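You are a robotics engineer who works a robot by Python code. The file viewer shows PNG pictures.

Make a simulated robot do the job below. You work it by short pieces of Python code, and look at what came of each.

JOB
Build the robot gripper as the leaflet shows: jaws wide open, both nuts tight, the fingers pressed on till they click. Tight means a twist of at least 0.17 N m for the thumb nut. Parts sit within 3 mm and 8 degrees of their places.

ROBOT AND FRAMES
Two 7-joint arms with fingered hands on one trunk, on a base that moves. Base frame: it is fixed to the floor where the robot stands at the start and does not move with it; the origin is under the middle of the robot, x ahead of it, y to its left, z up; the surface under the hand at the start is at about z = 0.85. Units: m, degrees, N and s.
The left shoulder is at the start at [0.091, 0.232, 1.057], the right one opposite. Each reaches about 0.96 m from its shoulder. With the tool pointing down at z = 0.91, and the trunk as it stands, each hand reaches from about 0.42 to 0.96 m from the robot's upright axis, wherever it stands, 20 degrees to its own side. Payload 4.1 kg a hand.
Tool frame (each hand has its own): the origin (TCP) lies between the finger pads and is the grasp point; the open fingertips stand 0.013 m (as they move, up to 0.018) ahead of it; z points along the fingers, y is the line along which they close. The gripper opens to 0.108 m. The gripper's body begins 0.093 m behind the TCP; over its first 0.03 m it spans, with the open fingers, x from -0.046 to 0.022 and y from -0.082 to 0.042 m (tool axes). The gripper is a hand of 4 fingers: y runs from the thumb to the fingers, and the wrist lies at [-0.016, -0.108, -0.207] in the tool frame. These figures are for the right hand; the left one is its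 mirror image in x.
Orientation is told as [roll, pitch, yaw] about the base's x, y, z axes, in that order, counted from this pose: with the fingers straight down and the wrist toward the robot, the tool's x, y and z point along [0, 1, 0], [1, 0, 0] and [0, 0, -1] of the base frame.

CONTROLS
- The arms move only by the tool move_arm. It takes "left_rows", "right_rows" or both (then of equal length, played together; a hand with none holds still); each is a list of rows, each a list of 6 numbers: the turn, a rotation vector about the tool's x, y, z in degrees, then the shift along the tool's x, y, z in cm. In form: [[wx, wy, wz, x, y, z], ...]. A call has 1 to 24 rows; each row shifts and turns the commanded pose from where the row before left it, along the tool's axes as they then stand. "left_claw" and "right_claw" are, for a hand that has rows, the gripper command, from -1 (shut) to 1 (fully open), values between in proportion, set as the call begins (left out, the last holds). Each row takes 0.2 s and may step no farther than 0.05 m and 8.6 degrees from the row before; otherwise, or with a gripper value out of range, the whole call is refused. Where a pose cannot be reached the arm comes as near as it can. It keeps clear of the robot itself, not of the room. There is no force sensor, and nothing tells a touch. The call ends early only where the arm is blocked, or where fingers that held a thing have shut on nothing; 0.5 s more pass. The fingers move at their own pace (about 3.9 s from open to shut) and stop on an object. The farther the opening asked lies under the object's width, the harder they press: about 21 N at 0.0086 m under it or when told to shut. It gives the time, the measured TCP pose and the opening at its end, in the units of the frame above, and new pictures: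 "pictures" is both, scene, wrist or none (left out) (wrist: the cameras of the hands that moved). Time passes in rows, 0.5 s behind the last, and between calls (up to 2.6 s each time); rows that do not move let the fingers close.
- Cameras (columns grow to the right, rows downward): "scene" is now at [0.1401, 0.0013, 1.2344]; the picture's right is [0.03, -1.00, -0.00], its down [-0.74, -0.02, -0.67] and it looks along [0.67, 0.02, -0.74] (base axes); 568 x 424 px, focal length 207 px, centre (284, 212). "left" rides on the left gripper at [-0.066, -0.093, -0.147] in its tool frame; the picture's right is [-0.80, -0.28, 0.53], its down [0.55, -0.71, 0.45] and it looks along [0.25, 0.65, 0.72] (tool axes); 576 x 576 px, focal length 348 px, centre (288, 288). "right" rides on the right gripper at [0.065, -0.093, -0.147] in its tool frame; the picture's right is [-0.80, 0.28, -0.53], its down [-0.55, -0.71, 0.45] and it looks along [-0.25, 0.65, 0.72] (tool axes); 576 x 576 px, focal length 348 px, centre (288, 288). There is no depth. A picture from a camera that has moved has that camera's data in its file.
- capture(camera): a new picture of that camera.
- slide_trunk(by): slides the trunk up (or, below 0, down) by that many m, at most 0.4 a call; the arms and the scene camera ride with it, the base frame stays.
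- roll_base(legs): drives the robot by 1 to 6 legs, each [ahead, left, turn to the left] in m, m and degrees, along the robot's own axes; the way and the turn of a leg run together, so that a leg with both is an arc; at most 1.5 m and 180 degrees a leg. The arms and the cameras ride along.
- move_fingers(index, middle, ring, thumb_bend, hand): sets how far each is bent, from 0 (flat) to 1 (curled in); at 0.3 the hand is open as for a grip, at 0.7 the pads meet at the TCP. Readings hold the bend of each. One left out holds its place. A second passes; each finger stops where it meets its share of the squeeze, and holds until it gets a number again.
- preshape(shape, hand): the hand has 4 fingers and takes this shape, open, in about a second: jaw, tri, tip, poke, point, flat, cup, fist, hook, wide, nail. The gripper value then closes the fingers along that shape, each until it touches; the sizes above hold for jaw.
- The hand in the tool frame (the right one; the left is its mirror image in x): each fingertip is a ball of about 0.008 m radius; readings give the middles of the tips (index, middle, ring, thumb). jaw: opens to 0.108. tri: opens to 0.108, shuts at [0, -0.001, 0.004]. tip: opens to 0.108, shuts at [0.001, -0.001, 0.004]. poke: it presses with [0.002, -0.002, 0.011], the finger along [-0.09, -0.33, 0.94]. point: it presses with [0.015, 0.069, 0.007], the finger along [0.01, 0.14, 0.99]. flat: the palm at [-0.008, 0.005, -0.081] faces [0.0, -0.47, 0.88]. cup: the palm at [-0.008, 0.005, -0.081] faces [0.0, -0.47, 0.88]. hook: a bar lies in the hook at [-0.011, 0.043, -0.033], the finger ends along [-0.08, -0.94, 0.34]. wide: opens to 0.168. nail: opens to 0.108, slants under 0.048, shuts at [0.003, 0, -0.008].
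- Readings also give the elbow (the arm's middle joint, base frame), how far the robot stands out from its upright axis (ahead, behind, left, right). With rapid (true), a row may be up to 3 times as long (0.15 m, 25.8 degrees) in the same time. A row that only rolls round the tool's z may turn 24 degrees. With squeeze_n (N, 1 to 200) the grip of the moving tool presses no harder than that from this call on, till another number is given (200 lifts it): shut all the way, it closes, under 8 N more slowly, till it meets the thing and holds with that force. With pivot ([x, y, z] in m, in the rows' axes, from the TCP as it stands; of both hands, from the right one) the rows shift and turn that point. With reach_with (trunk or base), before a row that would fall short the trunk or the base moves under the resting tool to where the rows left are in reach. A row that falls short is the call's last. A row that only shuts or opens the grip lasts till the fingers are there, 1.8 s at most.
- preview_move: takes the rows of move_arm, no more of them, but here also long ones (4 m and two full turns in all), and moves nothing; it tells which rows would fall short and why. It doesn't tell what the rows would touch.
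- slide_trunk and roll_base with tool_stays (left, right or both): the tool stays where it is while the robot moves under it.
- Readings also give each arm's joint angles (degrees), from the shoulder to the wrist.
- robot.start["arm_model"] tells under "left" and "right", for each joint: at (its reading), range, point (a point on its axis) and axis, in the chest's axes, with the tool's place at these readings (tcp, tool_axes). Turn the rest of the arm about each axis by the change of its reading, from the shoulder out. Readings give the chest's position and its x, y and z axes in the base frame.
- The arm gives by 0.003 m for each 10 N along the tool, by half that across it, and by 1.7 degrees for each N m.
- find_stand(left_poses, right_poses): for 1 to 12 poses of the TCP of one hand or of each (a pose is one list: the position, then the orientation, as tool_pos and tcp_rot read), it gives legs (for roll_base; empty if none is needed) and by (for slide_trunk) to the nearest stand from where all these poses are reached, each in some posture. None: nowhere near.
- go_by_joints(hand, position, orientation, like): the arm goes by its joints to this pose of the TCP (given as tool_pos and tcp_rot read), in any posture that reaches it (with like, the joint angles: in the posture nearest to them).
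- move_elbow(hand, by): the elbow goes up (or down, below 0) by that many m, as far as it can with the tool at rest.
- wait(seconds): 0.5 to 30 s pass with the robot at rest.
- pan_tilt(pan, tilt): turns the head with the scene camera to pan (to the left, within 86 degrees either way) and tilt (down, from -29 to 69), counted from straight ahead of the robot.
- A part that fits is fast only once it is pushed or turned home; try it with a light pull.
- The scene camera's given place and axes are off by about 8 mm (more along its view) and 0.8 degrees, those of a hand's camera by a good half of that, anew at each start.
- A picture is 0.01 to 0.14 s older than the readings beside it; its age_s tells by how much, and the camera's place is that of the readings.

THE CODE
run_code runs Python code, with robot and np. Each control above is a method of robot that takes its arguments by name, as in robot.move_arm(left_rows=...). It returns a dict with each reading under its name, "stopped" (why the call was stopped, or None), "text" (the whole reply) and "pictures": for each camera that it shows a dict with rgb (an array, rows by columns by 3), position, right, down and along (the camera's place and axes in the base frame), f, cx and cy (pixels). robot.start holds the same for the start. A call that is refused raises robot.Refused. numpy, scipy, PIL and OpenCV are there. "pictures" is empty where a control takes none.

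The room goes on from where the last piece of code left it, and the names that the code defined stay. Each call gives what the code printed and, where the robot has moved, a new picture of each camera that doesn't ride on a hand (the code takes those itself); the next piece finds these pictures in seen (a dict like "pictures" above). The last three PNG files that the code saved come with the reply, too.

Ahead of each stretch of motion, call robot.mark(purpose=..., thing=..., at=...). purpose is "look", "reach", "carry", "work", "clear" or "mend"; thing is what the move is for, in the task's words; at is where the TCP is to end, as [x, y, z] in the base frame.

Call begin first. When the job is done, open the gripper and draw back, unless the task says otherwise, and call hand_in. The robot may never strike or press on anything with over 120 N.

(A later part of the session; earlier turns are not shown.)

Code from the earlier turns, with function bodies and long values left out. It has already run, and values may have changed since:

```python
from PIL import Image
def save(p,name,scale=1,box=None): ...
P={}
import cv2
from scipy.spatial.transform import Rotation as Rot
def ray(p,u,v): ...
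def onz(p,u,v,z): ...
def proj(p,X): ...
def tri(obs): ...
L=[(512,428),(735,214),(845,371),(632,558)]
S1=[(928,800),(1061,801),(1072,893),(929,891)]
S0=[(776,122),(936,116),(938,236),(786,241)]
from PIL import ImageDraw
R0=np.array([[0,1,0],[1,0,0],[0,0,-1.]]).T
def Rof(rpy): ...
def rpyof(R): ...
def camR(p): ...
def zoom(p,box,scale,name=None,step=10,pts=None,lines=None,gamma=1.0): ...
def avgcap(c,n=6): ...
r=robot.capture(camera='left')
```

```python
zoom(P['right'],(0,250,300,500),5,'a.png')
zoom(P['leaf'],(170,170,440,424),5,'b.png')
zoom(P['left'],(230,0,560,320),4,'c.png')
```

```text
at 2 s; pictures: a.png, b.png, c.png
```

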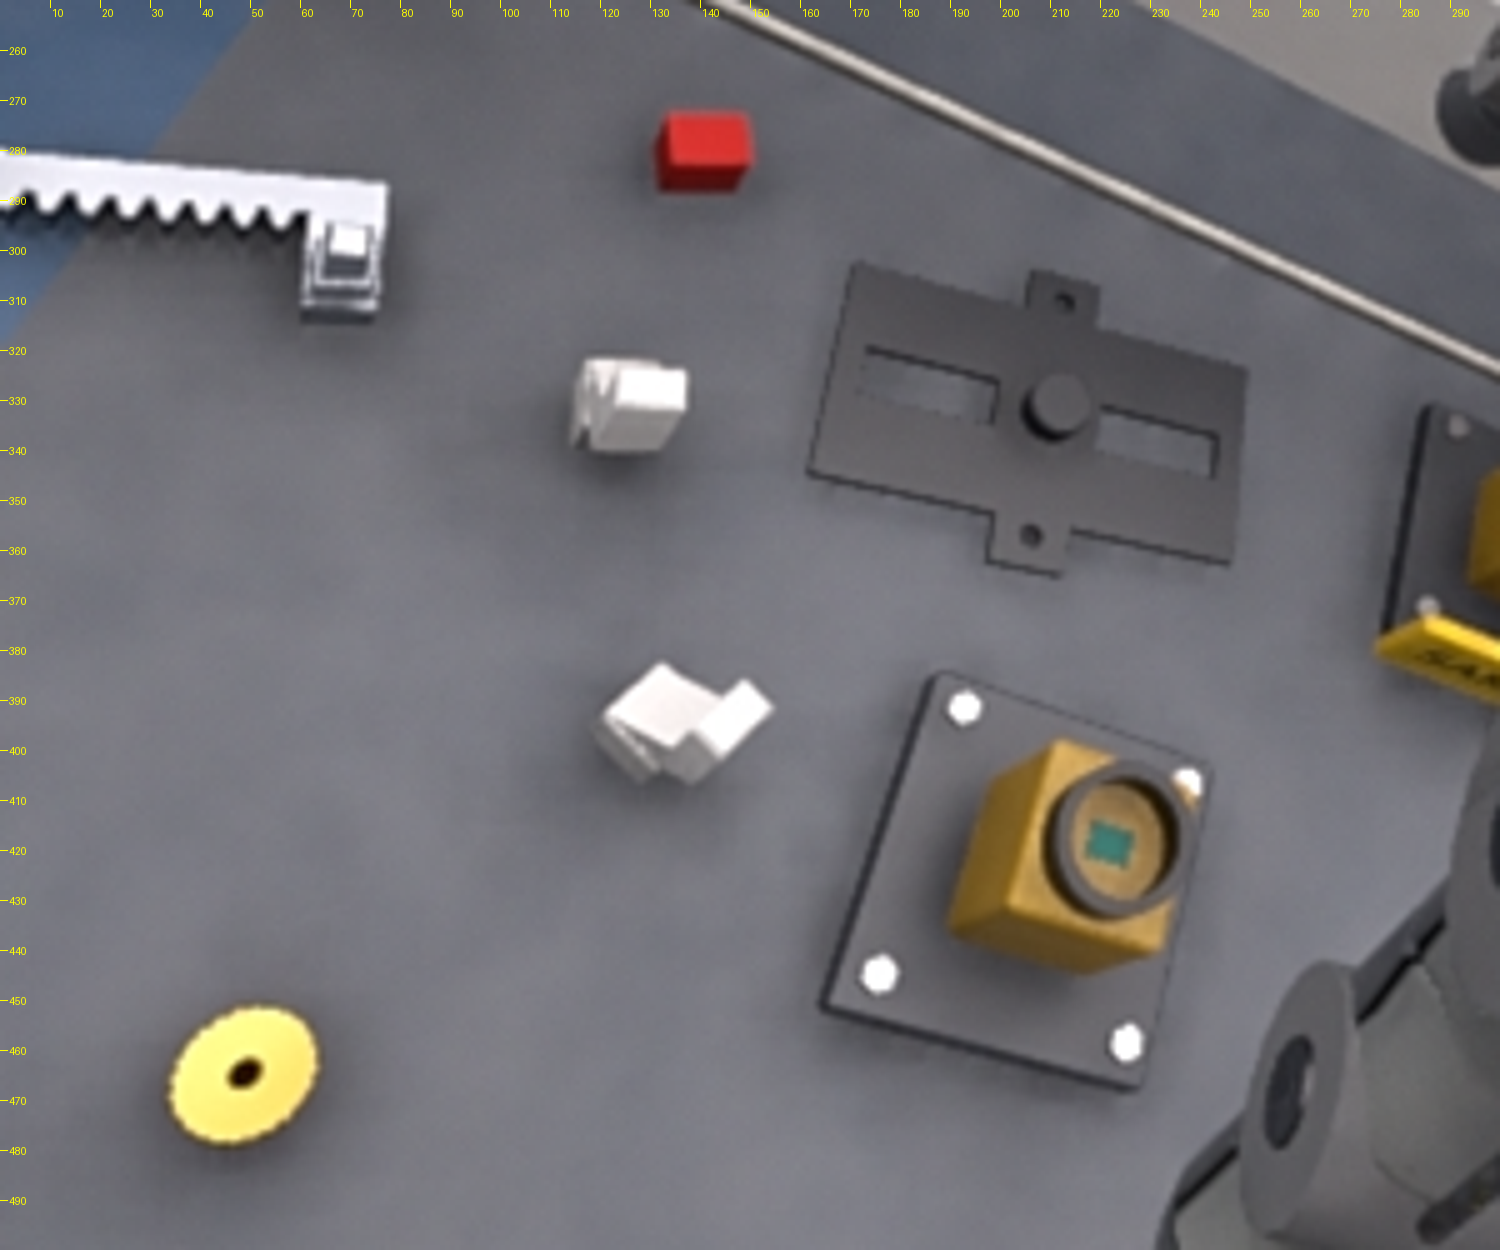

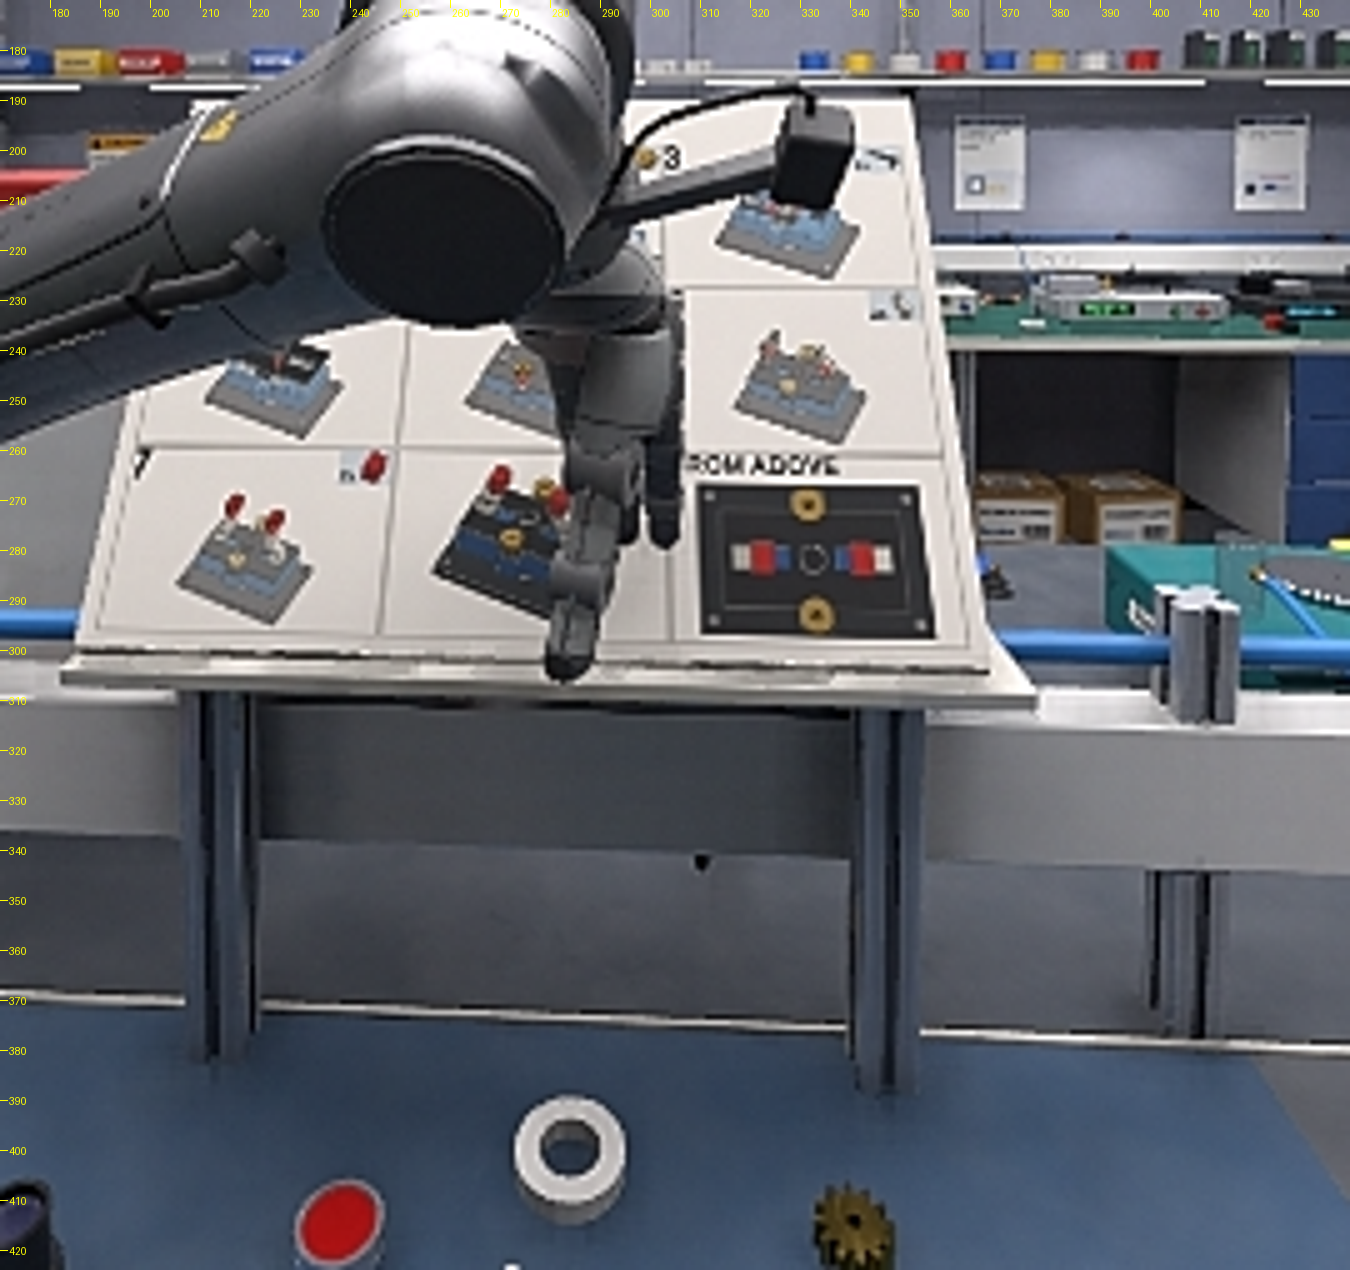

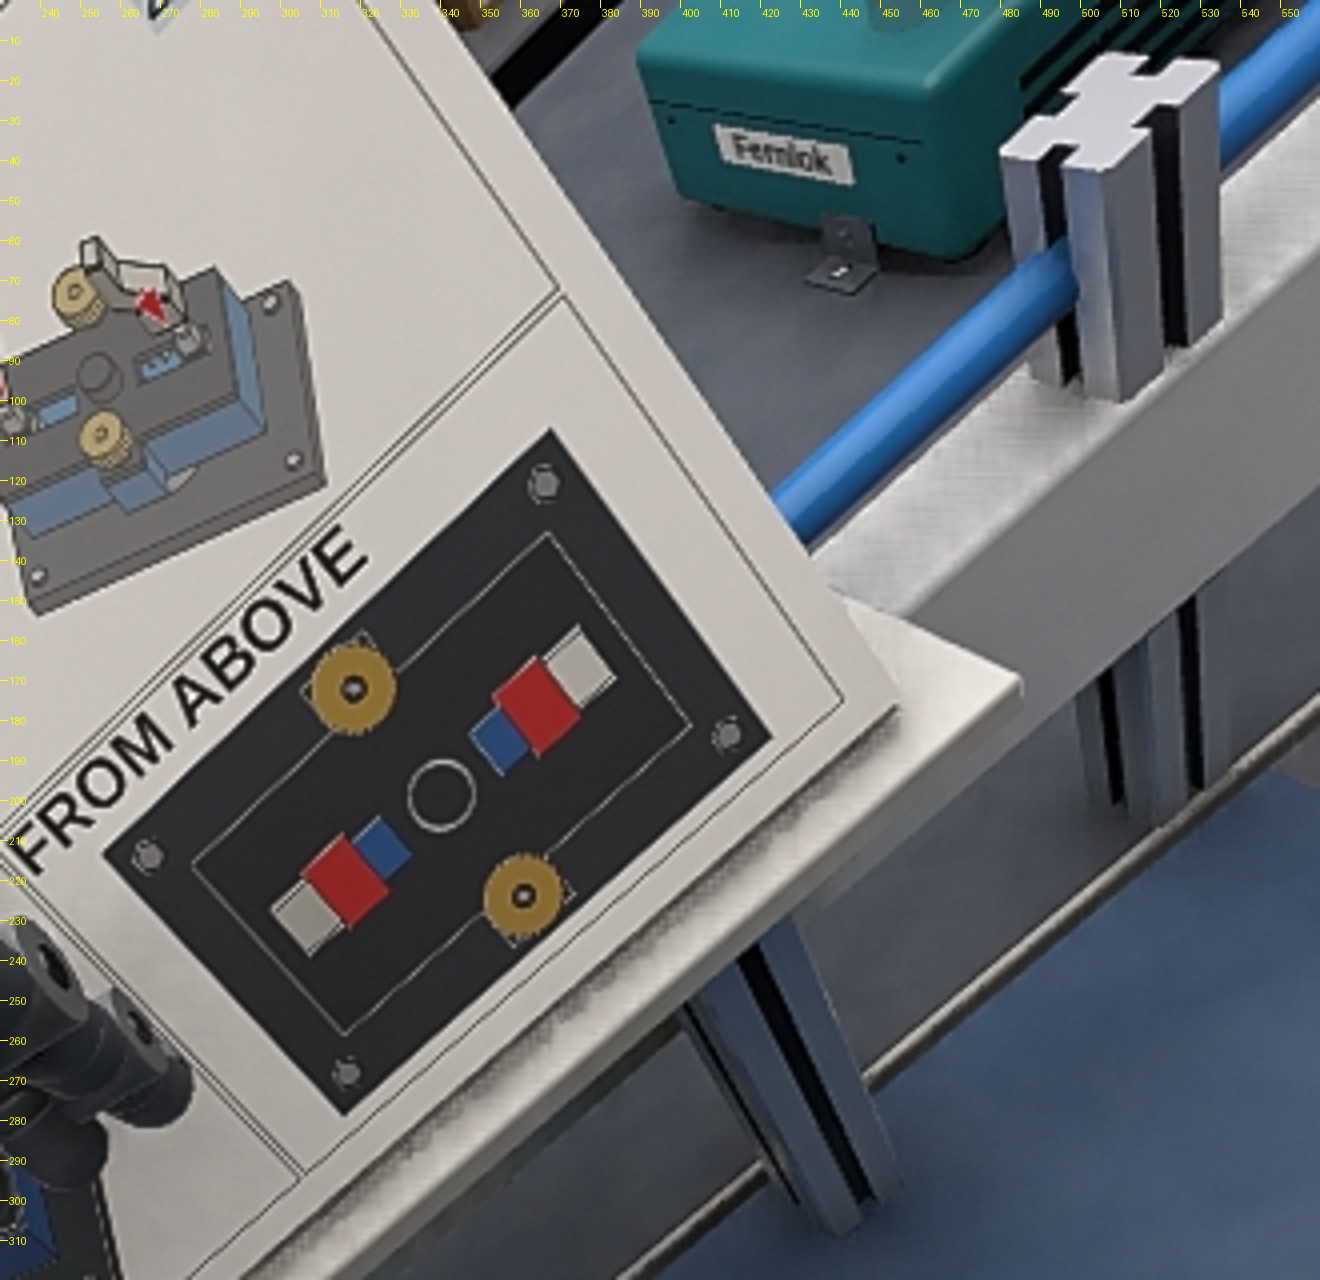

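```python
zoom(P['scene'],(90,0,390,130),5,'a.png')
zoom(P['leaf'],(390,270,568,424),7,'b.png')
zoom(P['scene'],(390,0,568,130),7,'c.png')
```

```text
at 2 s; pictures: a.png, b.png, c.png
```

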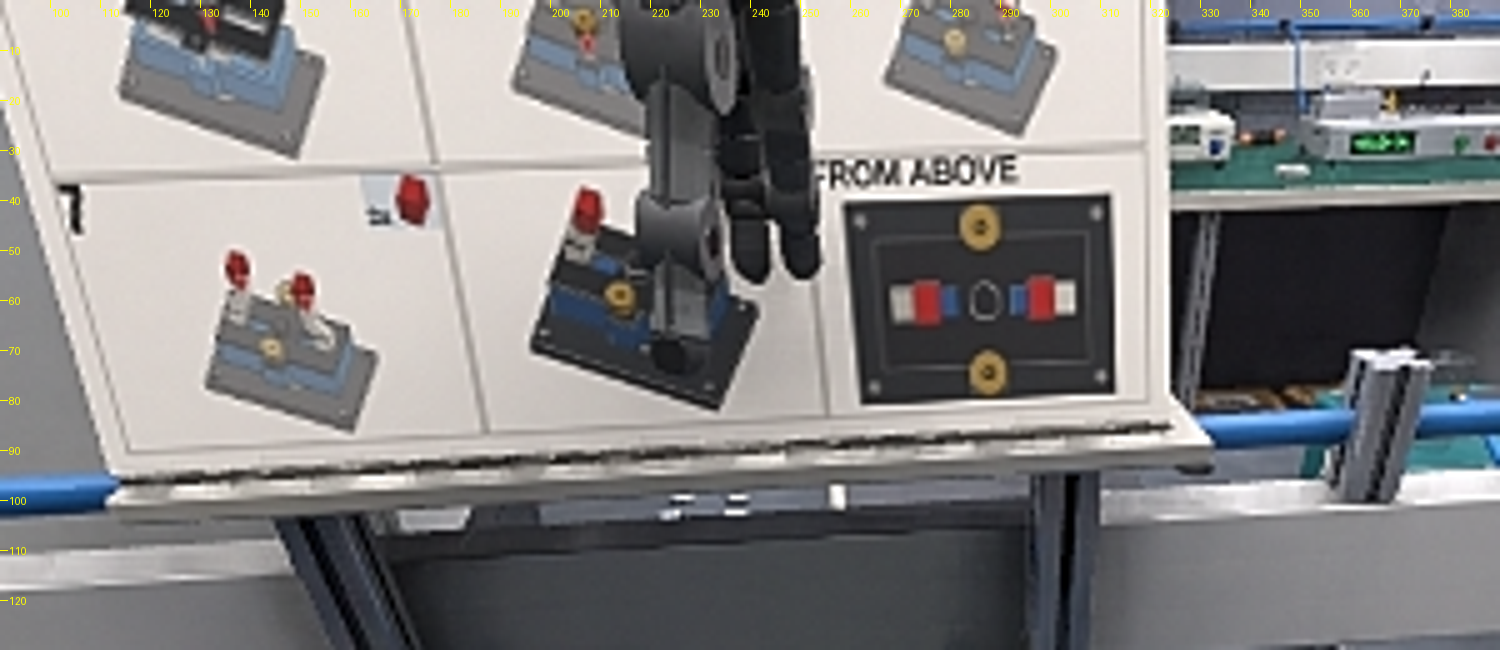

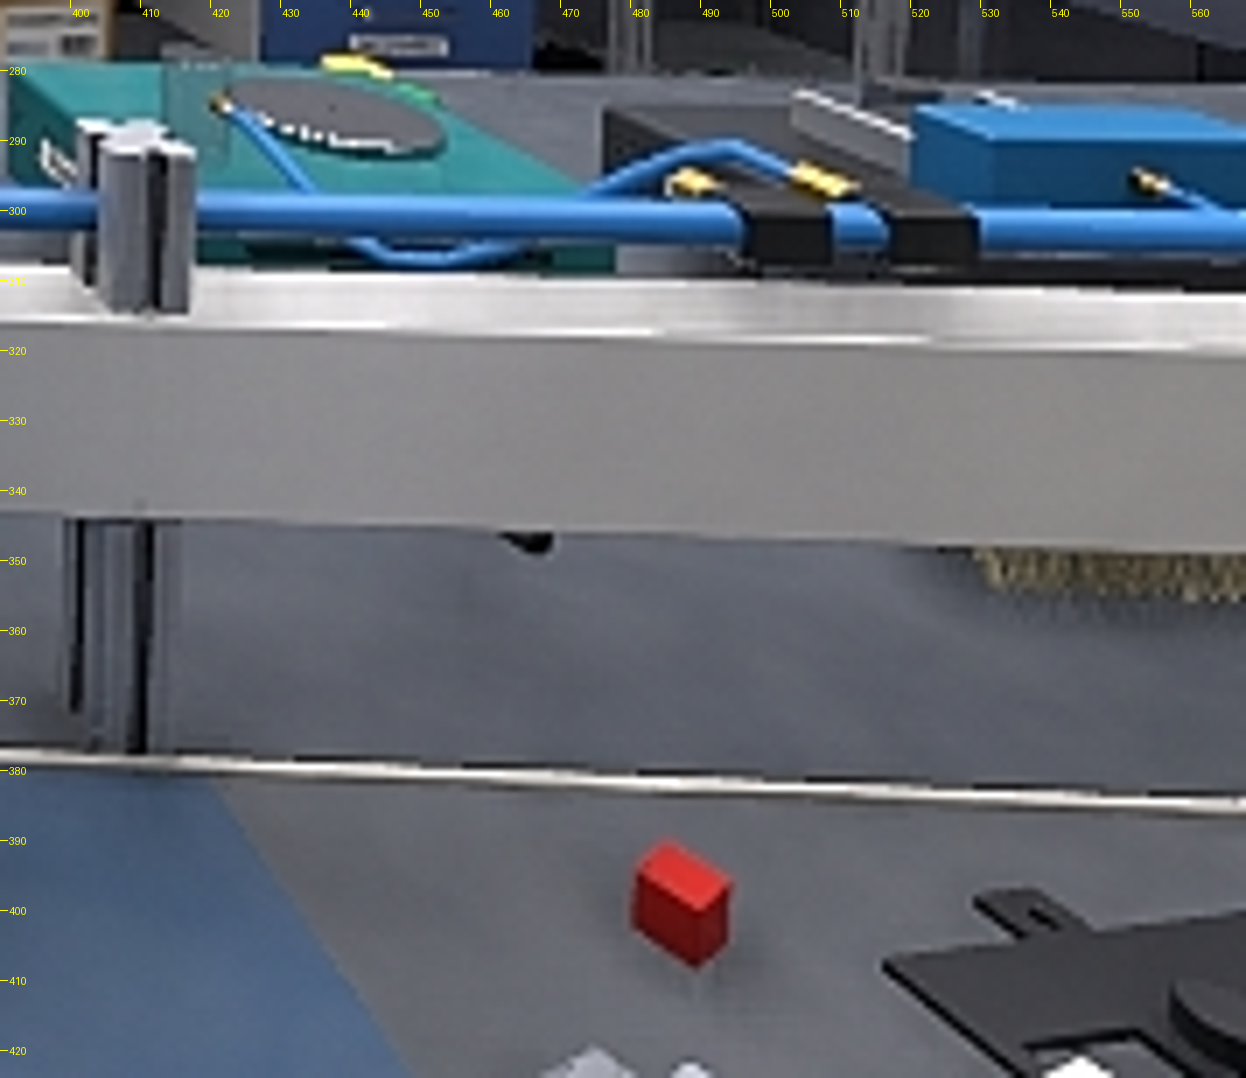

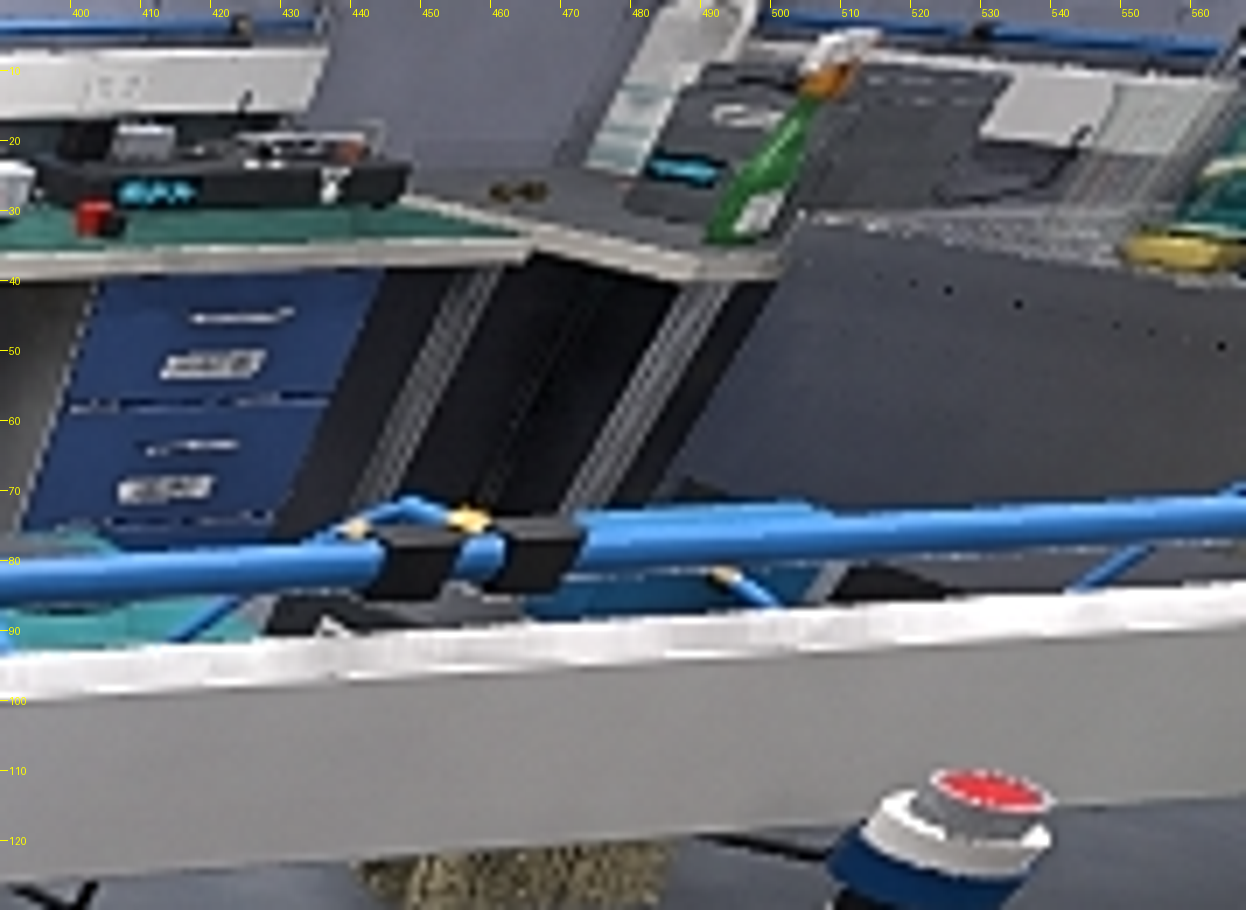

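```python
from scipy.optimize import least_squares
P['scene']['cam']='scene';P['leaf']['cam']='scene';P['left']['cam']='left';P['right']['cam']='right'
OBS={}
def add(pic,box0,scale,**kw):
    for k,(x,y) in kw.items(): OBS[(pic,k)]=(box0[0]+x/scale,box0[1]+y/scale)
add('scene',(90,160),6,gear=(1218,129),ring=(951,117),redcap=(731,189),bNR=(1127,433),bFR=(1103,257),bNL=(701,481),studF=(889,168),pin=(899,281),studN=(886,330),hFR=(1082,198),hNR=(1096,335),hNL=(692,375),hFL=(714,227),green=(151,604))
add('scene',(350,100),7,nutA=(474,881),nutB=(780,854),cFL=(475,441),cFR=(730,390),cNR=(858,476),cNL=(591,540),xNL=(991,712),xNR=(1171,692),redR=(368,401),f1top=(577,462),f2top=(829,570),r2top=(322,503))
add('left',(300,320),5,gear=(845,191),ring=(371,417),redcap=(160,798),bNR=(1316,1161),bFR=(897,665),bFL=(329,1078),studF=(537,902),pin=(716,1137),hFR=(878,719),hNR=(1221,1139),hFL=(307,1135))
add('right',(0,250),5,nutB=(244,1073),cFL=(853,261),cFR=(1248,370),cNR=(1230,562),cNL=(808,468),xNL=(879,973),xNR=(1127,1042),xFL=(964,707),redR=(709,139),f1top=(653,387),f2top=(732,719),r2top=(348,240),chF=(1064,302),chN=(1031,536))
add('leaf',(170,170),5,gear=(852,1220),ring=(570,1147),redcap=(339,1222),lfTL=(695,484),lfTR=(920,486),lfBR=(937,639),lfBL=(701,634),lfN1=(807,504),lfN2=(816,615),lf6=(842,445))
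add('left',(230,0),4,lfTL=(103,855),lfTR=(551,429),lfBR=(773,738),lfBL=(344,1116),lfN1=(353,689),lfN2=(523,896),post=(1110,108),lf6=(327,484))
add('scene',(90,0),5,lfTL=(844,201),lfTR=(1112,193),lfBR=(1115,394),lfBL=(861,405),lfN1=(980,227),lfN2=(988,372),lf6=(1022,137),post=(1391,359),gdisp=(1381,143))
add('leaf',(390,270),7,redR=(684,875),cFL=(883,960),chF=(1043,916),post=(135,137))
add('right',(0,0),2,post=(171,134),gdisp=(845,97),bdisp=(950,199))
add('scene',(390,0),7,bdisp=(157,192))
add('leaf',(170,170),5,gdisp=(1106,309))
CAL={c:np.zeros(8) for c in ['scene','left','right']}
PD={}
def corr(p,cal=None,d=None):
    cal=CAL[p['cam']] if cal is None else cal
    R=camR(p); U,_,Vt=np.linalg.svd(R); R=U@Vt
    pos=np.array(p['position'])+R@cal[3:6]; R=R@Rot.from_rotvec(cal[:3]).as_matrix()
    if d is not None: pos=pos+d[3:]; R=Rot.from_rotvec(d[:3]).as_matrix()@R
    q=dict(p);q.update(position=pos,right=R[:,0],down=R[:,1],along=R[:,2],f=p['f']*(1+cal[6]),k=cal[7]);return q
def proj(p,X):
    X=np.asarray(X,float)-np.array(p['position'])
    z=X@np.array(p['along']);a=(X@np.array(p['right']))/z;b=(X@np.array(p['down']))/z
    s=1+p.get('k',0)*(a*a+b*b)
    return np.stack([p['cx']+p['f']*a*s,p['cy']+p['f']*b*s],-1)
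def ray(p,u,v):
    a0=(u-p['cx'])/p['f'];b0=(v-p['cy'])/p['f'];a,b=a0,b0
    for i in range(10):
        s=1+p.get('k',0)*(a*a+b*b);a=a0/s;b=b0/s
    d=np.array(p['along'])+np.array(p['right'])*a+np.array(p['down'])*b
    return np.array(p['position']),d/np.linalg.norm(d)
PT={}
def BA(extra=None,sf=1e-5,sk=1e-5,spos=0.001,srot=0.05,verbose=True,sig=0.4):
    cnt={}
    for (pic,k) in OBS: cnt.setdefault(k,[]).append(pic)
    names=[k for k in cnt if len(cnt[k])>=2]; pics=sorted({pic for pic,k in OBS if k in names}); cams=list(CAL)
    X0=[PT[k] if k in PT else tri([(corr(P[pic]),*OBS[(pic,k)]) for pic in cnt[k]])[0] for k in names]
    x0=np.concatenate([CAL[c] for c in cams]+[PD.get(p,np.zeros(6)) for p in pics]+X0)
    idx={pic:[i for i,k in enumerate(names) if (pic,k) in OBS] for pic in pics}
    uv={pic:np.array([OBS[(pic,names[i])] for i in idx[pic]]) for pic in pics}
    def un(x):
        return {c:x[8*i:8*i+8] for i,c in enumerate(cams)},{p:x[24+6*i:30+6*i] for i,p in enumerate(pics)},x[24+6*len(pics):].reshape(-1,3)
    def f(x):
        cal,pd,X=un(x);r=[]
        for pic in pics:
            r.append(((proj(corr(P[pic],cal[P[pic]['cam']],pd[pic]),X[idx[pic]])-uv[pic])/sig).ravel())
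            r.append(pd[pic]/np.r_[[np.radians(srot)]*3,[spos]*3])
        for c in cams:
            s=1 if c=='scene' else .6
            r.append(cal[c]/np.r_[[np.radians(.8*s)]*3,[.008*s]*3,sf,sk])
        if extra: r.append(np.array(extra(dict(zip(names,X)),cal,pd)).ravel())
        return np.concatenate(r)
    s=least_squares(f,x0,x_scale=0.001,loss='soft_l1',f_scale=3)
    cal,pd,X=un(s.x);CAL.update(cal);PD.update(pd);PT.update(zip(names,X))
    sd=np.sqrt(np.diag(np.linalg.pinv(s.jac.T@s.jac)));sc,sp,sX=un(sd)
    print('cost',s.cost,len(s.fun)-len(x0))
    for c in cams: print(c,np.degrees(cal[c][:3]).round(2),(cal[c][3:6]*1000).round(1),cal[c][6:],'sd',np.degrees(sc[c][:3]).round(2),(sc[c][3:6]*1000).round(1),sc[c][6:])
    if verbose:
        for p in pics: print(p,np.degrees(pd[p][:3]).round(2),(pd[p][3:]*1000).round(1))
        for i,k in enumerate(names): print(k,X[i],(sX[i]*1000).round(1),'res',[round(float(np.linalg.norm(proj(C(pic),X[i])-OBS[(pic,k)])),1) for pic in cnt[k]])
def C(n): return corr(P[n],None,PD.get(n))
BA()
BA(sf=.02,sk=.05,verbose=False)
```

```text
cost 12.23258660831988 62
scene [ 0.19 -0.56 -0.07] [-9.8 -2.7 13.9] [ 0. -0.] sd [0.3  0.15 0.13] [4.  2.1 2. ] [0. 0.]
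left [-0.21  0.02  0.08] [ 1.7  1.6 -6.2] [-0.  0.] sd [0.3  0.29 0.18] [3.6 3.3 3.7] [0. 0.]
right [0.2  0.1  0.08] [-0.3  2.4  7.3] [ 0. -0.] sd [0.33 0.3  0.27] [3.9 3.1 3.3] [0. 0.]
leaf [-0.01 -0.    0.01] [0.3 0.  0.2]
left [0. 0. 0.] [-0.2 -0.1  0.1]
right [ 0. -0.  0.] [ 0.1 -0.1 -0.3]
scene [-0.    0.   -0.01] [-0.2  0.2 -0. ]
gear [0.6017 0.0067 0.8574] [5.4 4.  6.5] res [0.1, 0.1, 0.1]
ring [0.6078 0.1322 0.8567] [5.5 4.6 6.5] res [0.1, 0.1, 0.1]
redcap [0.5504 0.2199 0.8606] [5.  5.2 6.3] res [0.1, 0.1, 0.1]
bNR [0.4229 0.0387 0.861 ] [3.9 4.  6.2] res [0.2, 0.1]
bFR [0.5123 0.0538 0.8616] [4.6 4.1 6.3] res [0.2, 0.1]
studF [0.4943 0.1278 0.9237] [4.3 4.5 5.5] res [0.3, 0.1]
pin [0.4545 0.1207 0.9054] [4.  4.5 5.7] res [0.1, 0.0]
hFR [0.5005 0.0593 0.9051] [4.4 4.1 5.7] res [0.2, 0.1]
hNR [0.4322 0.048  0.9042] [3.8 4.  5.6] res [0.2, 0.1]
hFL [0.4768 0.1927 0.9086] [4.2 5.  5.7] res [0.1, 0.0]
nutB [ 0.4598 -0.3685  0.8672] [4.2 4.2 5.6] res [0.2, 0.1]
cFL [ 0.7078 -0.3773  0.8522] [6.5 4.6 6.4] res [0.1, 0.1, 0.1]
cFR [ 0.7504 -0.5064  0.8537] [7.1 5.8 6.6] res [0.3, 0.2]
cNR [ 0.6852 -0.5276  0.853 ] [6.5 5.9 6.4] res [0.1, 0.0]
cNL [ 0.6438 -0.3998  0.8491] [5.9 4.7 6.3] res [0.3, 0.2]
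xNL [ 0.5313 -0.4817  0.8621] [4.9 5.2 5.9] res [0.2, 0.1]
xNR [ 0.543  -0.5509  0.8624] [5.1 5.9 6. ] res [0.3, 0.2]
redR [ 0.7076 -0.3234  0.8699] [6.4 4.2 6.2] res [0.5, 0.1, 0.3]
f1top [ 0.6175 -0.3545  0.9048] [5.4 4.2 5.6] res [0.2, 0.1]
f2top [ 0.5566 -0.4138  0.9037] [4.9 4.5 5.5] res [0.1, 0.1]
r2top [ 0.6224 -0.2727  0.8801] [5.5 3.9 5.9] res [0.1, 0.0]
chF [ 0.7349 -0.4399  0.8537] [6.9 5.1 6.8] res [0.1, 0.1]
lfTL [0.6652 0.0808 1.1532] [5.5 4.2 4. ] res [0.6, 0.1, 0.2]
lfTR [ 0.6836 -0.0234  1.1529] [5.7 3.7 4. ] res [0.5, 0.2, 0.2]
lfBR [ 0.6509 -0.0293  1.0926] [5.4 3.7 4.2] res [0.2, 0.0, 0.2]
lfBL [0.6328 0.0755 1.093 ] [5.2 4.2 4.2] res [0.1, 0.1, 0.1]
lfN1 [0.6708 0.0281 1.1445] [5.6 3.9 4. ] res [0.2, 0.1, 0.0]
lfN2 [0.646  0.0239 1.1014] [5.3 3.9 4.2] res [0.1, 0.1, 0.1]
lf6 [0.687  0.0124 1.1696] [5.8 3.9 3.9] res [0.2, 0.1, 0.1]
post [ 0.7611 -0.1731  1.0788] [6.4 3.6 4.6] res [0.1, 0.3, 0.0, 0.0]
gdisp [ 3.2366 -0.7818  0.8877] [96.7 25.2 20.4] res [0.1, 0.1, 0.1]
bdisp [ 3.2339 -1.2792  0.8971] [119.3  49.   21.6] res [0.0, 0.1]
cost 11.501722832223253 62
scene [ 0.08 -0.55 -0.06] [-10.   -2.6  13.1] [0.0035 0.0003] sd [0.34 0.17 0.13] [4.1 2.4 2.7] [0.0047 0.0019]
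left [-0.17  0.03  0.05] [ 1.7  1.4 -5. ] [-0.0014  0.0057] sd [0.32 0.31 0.19] [3.8 3.4 4.4] [0.0129 0.0082]
right [0.16 0.29 0.14] [-0.1  3.   5.9] [ 0.0114 -0.0065] sd [0.34 0.37 0.28] [3.9 3.4 4. ] [0.0116 0.0151]
at 2 s; pictures: none, as the robot has not moved
```

```python
lu=PT['lfBL']-PT['lfBR']+PT['lfTL']-PT['lfTR'];lu/=np.linalg.norm(lu)
lv=PT['lfTL']-PT['lfBL']+PT['lfTR']-PT['lfBR'];lv-=lu*(lv@lu);lv/=np.linalg.norm(lv);ln=np.cross(lu,lv);lo=PT['lfBR'].copy()
def onplane(p,u,v,o,n):
    a,d=ray(p,u,v);return a+d*((o-a)@n)/(d@n)
cor=[onplane(C('leaf'),170+x/5,170+y/5,lo,ln) for x,y in [(190,101),(912,97),(988,670),(76,652)]]
print(np.array(cor),lu,lv,ln)
def rect(p,o,ex,ey,w,h,res):
    gx,gy=np.meshgrid((np.arange(int(w/res))+.5)*res,(np.arange(int(h/res))+.5)*res)
    X=o+gx[...,None]*ex+gy[...,None]*ey
    uv=proj(p,X).astype(np.float32)-.5
    return cv2.remap(p['rgb'],uv[...,0],uv[...,1],cv2.INTER_CUBIC)
Image.fromarray(rect(C('left'),cor[0],-lu,-lv,.42,.30,.0003)).save('a.png')
CT={'left':np.array([-0.066,-0.093,-0.147]),'right':np.array([0.065,-0.093,-0.147])}
CR={c:Rof(robot.start[c+'_tcp_rot']).T@camR(P[c]) for c in CT}
def vcam(h,pos,R):
    Rc=R@CR[h];return corr(dict(position=np.array(pos)+R@CT[h],right=Rc[:,0],down=Rc[:,1],along=Rc[:,2],f=348.1,cx=288,cy=288,cam=h))
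mask=np.zeros((576,576),np.uint8)
cv2.fillPoly(mask,[(np.array([(0,470),(270,380),(360,385),(555,520),(555,570),(480,650),(650,960),(640,1005),(590,1005),(350,850),(215,740),(0,980)])/2).astype(np.int32)],1)
best=[]
cor=np.array(cor)
g=np.array([cor[0]-lu*a-lv*b for a in np.linspace(.01,.40,9) for b in np.linspace(.005,.28,7)])
for x in np.arange(.40,.58,.02):
  for y in np.arange(.2,.5,.025):
    for z in np.arange(1.15,1.40,.025):
      for pit in [0,-10,-20,-30,-40]:
        for yaw in [-10,0,10,20]:
          R=Rof([0,pit,yaw]);v=vcam('left',[x,y,z],R);uv=proj(v,g)
          if uv.min()<3 or uv.max()>572: continue
          hid=mask[uv[:,1].astype(int),uv[:,0].astype(int)].sum()
          best.append((hid,-cv2.contourArea(proj(v,cor).astype(np.float32)),x,y,z,pit,yaw))
best.sort();print(np.array(best[:15]))
```

```text
[[ 0.7219  0.3887  1.3437]
 [ 0.7966 -0.0286  1.3446]
 [ 0.651  -0.0514  1.08  ]
 [ 0.5773  0.362   1.0798]] [-0.1731  0.9849  0.0039] [0.4798 0.0809 0.8737] [ 0.8602  0.1531 -0.4865]
[[     1.     -67846.4595      0.4         0.375       1.325     -20.        -10.    ]
 [     2.     -63048.7652      0.4         0.3         1.375     -30.        -10.    ]
 [     2.     -61486.0613      0.4         0.35        1.375     -20.        -10.    ]
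 [     3.     -81221.8388      0.48        0.325       1.375     -10.        -10.    ]
 [     3.     -76701.5763      0.46        0.35        1.375     -10.        -10.    ]
 [     3.     -74241.2736      0.44        0.325       1.35      -20.        -10.    ]
 [     3.     -72638.821       0.42        0.35        1.325     -20.        -10.    ]
 [     3.     -72570.5349      0.4         0.35        1.225     -30.        -10.    ]
 [     3.     -71739.0236      0.44        0.35        1.375     -10.        -10.    ]
 [     3.     -67281.5634      0.4         0.35        1.325     -20.        -10.    ]
 [     3.     -67244.8155      0.42        0.35        1.375     -10.        -10.    ]
 [     3.     -66987.1232      0.4         0.35        1.15      -40.        -10.    ]
 [     3.     -64283.06        0.4         0.35        1.35      -20.        -10.    ]
 [     3.     -63161.6045      0.4         0.35        1.375     -10.        -10.    ]
 [     3.     -62505.1205      0.4         0.325       1.375     -10.        -10.    ]]
at 2 s; pictures: a.png
```

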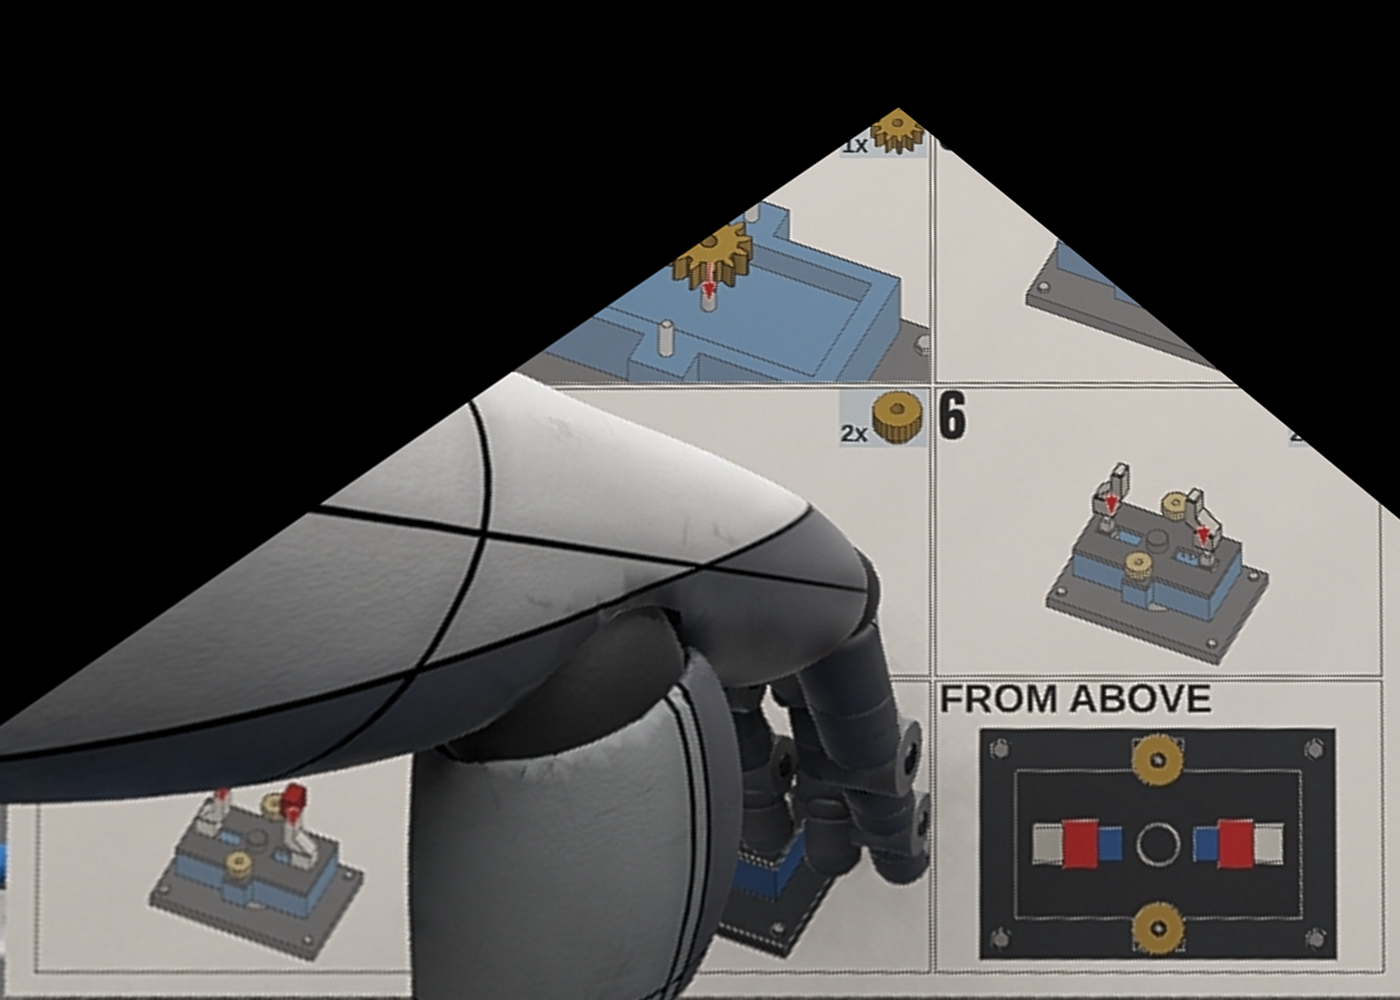

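```python
AM=robot.start['arm_model']
def fk(h,q,full=False):
    m=AM[h];R=np.eye(3);t=np.zeros(3);pts=[]
    for i in range(7):
        a=np.array(m['axis'][i]);a/=np.linalg.norm(a);p=np.array(m['point'][i])
        pts.append(R@p+t)
        Ri=Rot.from_rotvec(a*np.radians(q[i]-m['at'][i])).as_matrix()
        t=t+R@(p-Ri@p);R=R@Ri
    o=(R@np.array(m['tcp'])+t,R@np.array(m['tool_axes']).T)
    return o+(np.array(pts),) if full else o
CMD={h:[ (np.array(robot.start[h+'_tool_pos'])+P[h]['position']-R0@CT[h])/2, R0.copy()] for h in CT}
print(CMD)
LOG=[];LAST=dict(robot.start)
def rows_through(start,poses):
    p,R=start;rows=[]
    for p2,R2 in poses:
        w=Rot.from_matrix(R.T@R2).as_rotvec(degrees=True);d=R.T@(p2-p)*100
        rows.append([float(x) for x in np.r_[w,d]]);p,R=p2,R2
    return rows
def path(start,way,v=0.035,w=7.0,blend=0.03,n=None,ease=True):
    # smooth path through waypoints (corners rounded), eased at both ends
    Ps=[np.array(start[0],float)]+[np.array(a[0],float) for a in way];Rs=[start[1]]+[a[1] for a in way]
    cost=[max(np.linalg.norm(Ps[i+1]-Ps[i])/v,np.degrees(Rot.from_matrix(Rs[i].T@Rs[i+1]).magnitude())/w,1e-4) for i in range(len(Ps)-1)]
    T=np.r_[0,np.cumsum(cost)]
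    from scipy.spatial.transform import Slerp
    sl=Slerp(T,Rot.from_matrix(Rs));Pa=np.array(Ps)
    def at(t):
        hw=min(blend/v,t,T[-1]-t) if len(Ps)>2 else 0
        ts=np.clip(t+np.linspace(-hw,hw,9),0,T[-1])
        return np.array([np.interp(ts,T,Pa[:,k]).mean() for k in range(3)]),sl(ts).mean().as_matrix()
    if n is None: n=int(np.ceil(T[-1]+(1.2 if ease and T[-1]>1 else 0)-1e-6))
    n=max(n,1);wt=np.ones(n)
    if ease and n>=3: wt[0]=wt[-1]=.4
    ts=np.cumsum(wt)/wt.sum()*T[-1];ts[-1]=T[-1]
    return [at(min(t,T[-1])) for t in ts]
def show(r,h):
    e=(np.array(r[h+'_tool_pos'])-CMD[h][0])*1000
    print(h,'t',r['time_s'],'pos',r[h+'_tool_pos'],'rot',r[h+'_tcp_rot'],'err mm',e.round(1),'cmd rot',rpyof(CMD[h][1]).round(1),'gap',r[h+'_finger_gap'],'q',r[h+'_joint angles'],'stopped',r['stopped'])
def play(poses,claw={},**kw):
    global LAST
    n=len(next(iter(poses.values())))
    for i in range(0,n,24):
        a=dict(kw)
        for h in poses:
            a[h+'_rows']=rows_through(CMD[h],poses[h][i:i+24])
            if claw.get(h) is not None and i==0: a[h+'_claw']=float(claw[h])
        r=robot.move_arm(**a);LAST=r
        for h in poses: CMD[h]=[poses[h][i:i+24][-1][0].copy(),poses[h][i:i+24][-1][1].copy()]
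        LOG.append(({h:(CMD[h][0].copy(),CMD[h][1].copy()) for h in CMD},{k:v for k,v in r.items() if k!='pictures'}))
        if r['stopped']: print(r['text']);break
    for h in poses: show(r,h)
    return r
def go(h,way,claw=None,v=0.035,w=7.0,blend=0.03,n=None,ease=True,**kw):
    return play({h:path(CMD[h],way,v,w,blend,n,ease)},{h:claw},**kw)
def prev(h,way):
    r=robot.preview_move(**{h+'_rows':rows_through(CMD[h],[(np.array(a,float),b) for a,b in way])});print(r['text']);return r
def snap(c,name,n=4):
    rs=[robot.capture(camera=c)['pictures'][c] for i in range(n)]
    p=dict(rs[-1]);p['rgb']=np.mean([r['rgb'] for r in rs],0).round().astype(np.uint8);p['cam']=c
    p['cmd']={h:(CMD[h][0].copy(),CMD[h][1].copy()) for h in CMD};p['rd']={k:v for k,v in LAST.items() if k not in('pictures','text')}
    P[name]=p
    if c in CT:
        Rt=camR(p)@CR[c].T
        print(name,'cam-derived tool err mm',((p['position']-Rt@CT[c]-CMD[c][0])*1000).round(1),'deg',Rot.from_matrix(Rt@CMD[c][1].T).as_rotvec(degrees=True).round(2))
    return p
for pose in [([.42,.33,1.2],[0,-35,-10]),([.45,.33,1.2],[0,-35,-10]),([.46,.3,1.3],[0,-25,-10]),([.48,.325,1.375],[0,-10,-10])]:
    prev('left',[(pose[0],Rof(pose[1]))])
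for yaw in [-60,-30,0,30,60,90,120,150]:
    print(yaw);prev('right',[([.455,.12,.98],Rof([0,0,yaw])),([.455,.12,.91],Rof([0,0,yaw]))])
```

```text
{'left': [array([0.5545, 0.096 , 1.1497]), array([[ 0.,  1.,  0.],
       [ 1.,  0.,  0.],
       [ 0.,  0., -1.]])], 'right': [array([ 0.5127, -0.4393,  1.2057]), array([[ 0.,  1.,  0.],
       [ 1.,  0.,  0.],
       [ 0.,  0., -1.]])]}
left hand would fall short: row 1 (row 1: joint 4 at its end (1 is at the shoulder); short by 0.096 m and 13.0 degrees; another posture of the arm reaches the last pose; with reach_with the robot looks for a place from which the rows are in reach)
left fingertips at the last pose, as now bent (base frame): [[0.468, 0.313, 1.233], [0.472, 0.332, 1.233], [0.473, 0.35, 1.237], [0.371, 0.346, 1.165]]
every row is in reach
left fingertips at the last pose, as now bent (base frame): [[0.498, 0.313, 1.233], [0.502, 0.332, 1.233], [0.503, 0.35, 1.237], [0.401, 0.346, 1.165]]
every row is in reach
left fingertips at the last pose, as now bent (base frame): [[0.513, 0.282, 1.323], [0.517, 0.301, 1.324], [0.518, 0.319, 1.327], [0.406, 0.317, 1.274]]
every row is in reach
left fingertips at the last pose, as now bent (base frame): [[0.536, 0.307, 1.383], [0.541, 0.325, 1.383], [0.543, 0.343, 1.387], [0.42, 0.343, 1.364]]
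-60
right hand would fall short: row 1, 2 (row 1: joint 2 at its end (1 is at the shoulder); short by 0.323 m and 32.0 degrees; another posture of the arm reaches the last pose; with reach_with the robot looks for a place from which the rows are in reach)
right fingertips at the last pose, as now bent (base frame): [[0.491, 0.073, 0.906], [0.475, 0.062, 0.906], [0.46, 0.053, 0.91], [0.416, 0.17, 0.908]]
-30
right hand would fall short: row 1, 2 (row 1: joint 2 at its end (1 is at the shoulder); short by 0.294 m and 14.0 degrees; another posture of the arm reaches the last pose; with reach_with the robot looks for a place from which the rows are in reach)
right fingertips at the last pose, as now bent (base frame): [[0.51, 0.098, 0.906], [0.502, 0.082, 0.906], [0.493, 0.066, 0.91], [0.397, 0.146, 0.908]]
0
right hand would fall short: row 1, 2 (row 1: joint 2 at its end (1 is at the shoulder); short by 0.261 m and 0.0 degrees; another posture of the arm reaches the last pose; with reach_with the robot looks for a place from which the rows are in reach)
right fingertips at the last pose, as now bent (base frame): [[0.514, 0.13, 0.906], [0.515, 0.111, 0.906], [0.515, 0.093, 0.91], [0.392, 0.114, 0.908]]
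30
right hand would fall short: row 1, 2 (row 1: joint 2 at its end (1 is at the shoulder); short by 0.228 m and 11.0 degrees; another posture of the arm reaches the last pose; with reach_with the robot looks for a place from which the rows are in reach)
right fingertips at the last pose, as now bent (base frame): [[0.501, 0.159, 0.906], [0.512, 0.144, 0.906], [0.521, 0.128, 0.91], [0.404, 0.085, 0.908]]
60
right hand would fall short: row 1, 2 (row 1: joint 2 at its end (1 is at the shoulder); short by 0.203 m and 20.0 degrees; another posture of the arm reaches the last pose; with reach_with the robot looks for a place from which the rows are in reach)
right fingertips at the last pose, as now bent (base frame): [[0.476, 0.178, 0.906], [0.493, 0.17, 0.906], [0.508, 0.161, 0.91], [0.429, 0.065, 0.908]]
90
right hand would fall short: row 1, 2 (row 1: joint 1, 7 at its end (1 is at the shoulder); short by 0.313 m and 48.0 degrees; another posture of the arm reaches the last pose; with reach_with the robot looks for a place from which the rows are in reach)
right fingertips at the last pose, as now bent (base frame): [[0.444, 0.182, 0.906], [0.463, 0.183, 0.906], [0.481, 0.183, 0.91], [0.46, 0.06, 0.908]]
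120
right hand would fall short: row 1, 2 (row 1: joint 1, 7 at its end (1 is at the shoulder); short by 0.506 m and 100.0 degrees; another posture of the arm reaches the last pose; with reach_with the robot looks for a place from which the rows are in reach)
right fingertips at the last pose, as now bent (base frame): [[0.415, 0.169, 0.906], [0.431, 0.18, 0.906], [0.446, 0.189, 0.91], [0.49, 0.072, 0.908]]
150
right hand would fall short: row 1, 2 (row 1: joint 1, 7 at its end (1 is at the shoulder); short by 0.548 m and 136.0 degrees; another posture of the arm reaches the last pose; with reach_with the robot looks for a place from which the rows are in reach)
right fingertips at the last pose, as now bent (base frame): [[0.396, 0.144, 0.906], [0.404, 0.161, 0.906], [0.413, 0.176, 0.91], [0.509, 0.097, 0.908]]
at 2 s; pictures: scene
```

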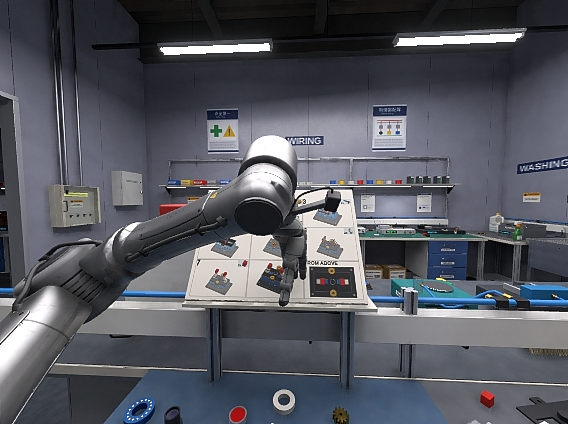

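```python
import time
def rotm(a,t):
    K=np.array([[0,-a[2],a[1]],[a[2],0,-a[0]],[-a[1],a[0],0]]);return np.eye(3)+np.sin(t)*K+(1-np.cos(t))*K@K
AX={h:np.array(AM[h]['axis'])/np.linalg.norm(AM[h]['axis'],axis=1)[:,None] for h in CT};AP={h:np.array(AM[h]['point']) for h in CT}
def fkJ(h,q):
    m=AM[h];R=np.eye(3);t=np.zeros(3);pts=[];ax=[]
    for i in range(7):
        p=AP[h][i];pts.append(R@p+t);ax.append(R@AX[h][i])
        Ri=rotm(AX[h][i],np.radians(q[i]-m['at'][i]));t=t+R@(p-Ri@p);R=R@Ri
    e=R@np.array(m['tcp'])+t;pts=np.array(pts);ax=np.array(ax)
    return e,R@np.array(m['tool_axes']).T,np.vstack([np.cross(ax,e-pts).T,ax.T*.2]),pts
RG=np.array(AM['right']['range']);CH=np.array([0.002,-0.001,1.032])
def ik(h,pos,R,q0,ch=CH,it=60):
    q=np.array(q0,float);mid=RG.mean(1);hw=(RG[:,1]-RG[:,0])/2
    for i in range(it):
        e,Re,J,pts=fkJ(h,q);er=np.r_[pos-ch-e,Rot.from_matrix(R@Re.T).as_rotvec()*.2]
        Ji=J.T@np.linalg.inv(J@J.T+1e-4*np.eye(6));g=-((q-mid)/hw)**5*.25*(i<it-5)
        dq=Ji@er+(np.eye(7)-Ji@J)@g;dq*=min(1,.3/max(np.abs(dq).max(),1e-9))
        q=np.clip(q+np.degrees(dq),RG[:,0],RG[:,1])
    return q,np.linalg.norm(er),np.minimum(q-RG[:,0],RG[:,1]-q).min(),pts[3]+ch
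rng=np.random.default_rng(0)
for i in range(14):
    q,e,mg,el=ik('right',np.array([.455,.12,.92]),Rof([0,0,40]),rng.uniform(RG[:,0],RG[:,1]),it=150)
    if e<1e-3: print(q.round(),round(mg),el)
print(robot.find_stand(right_poses=[[.455,.12,.91,0,0,10],[.455,.12,.91,0,0,100],[.697,-.452,.86,0,0,0],[.46,-.27,.86,0,0,0]])['text'])
```

```text
[ 165.    8. -136.  111. -122.   -4.  -49.] 5 [ 0.1953 -0.0442  1.3894]
[ 113.   36.  -85.  111. -102.   58. -111.] 33 [ 0.4311 -0.2738  1.2299]
[ 113.   36.  -85.  111. -102.   58. -111.] 33 [ 0.4311 -0.2737  1.23  ]
[ 113.   36.  -85.  111. -102.   58. -111.] 33 [ 0.431  -0.2737  1.2302]
legs: []
by: 0.0
at 2 s; pictures: scene
```

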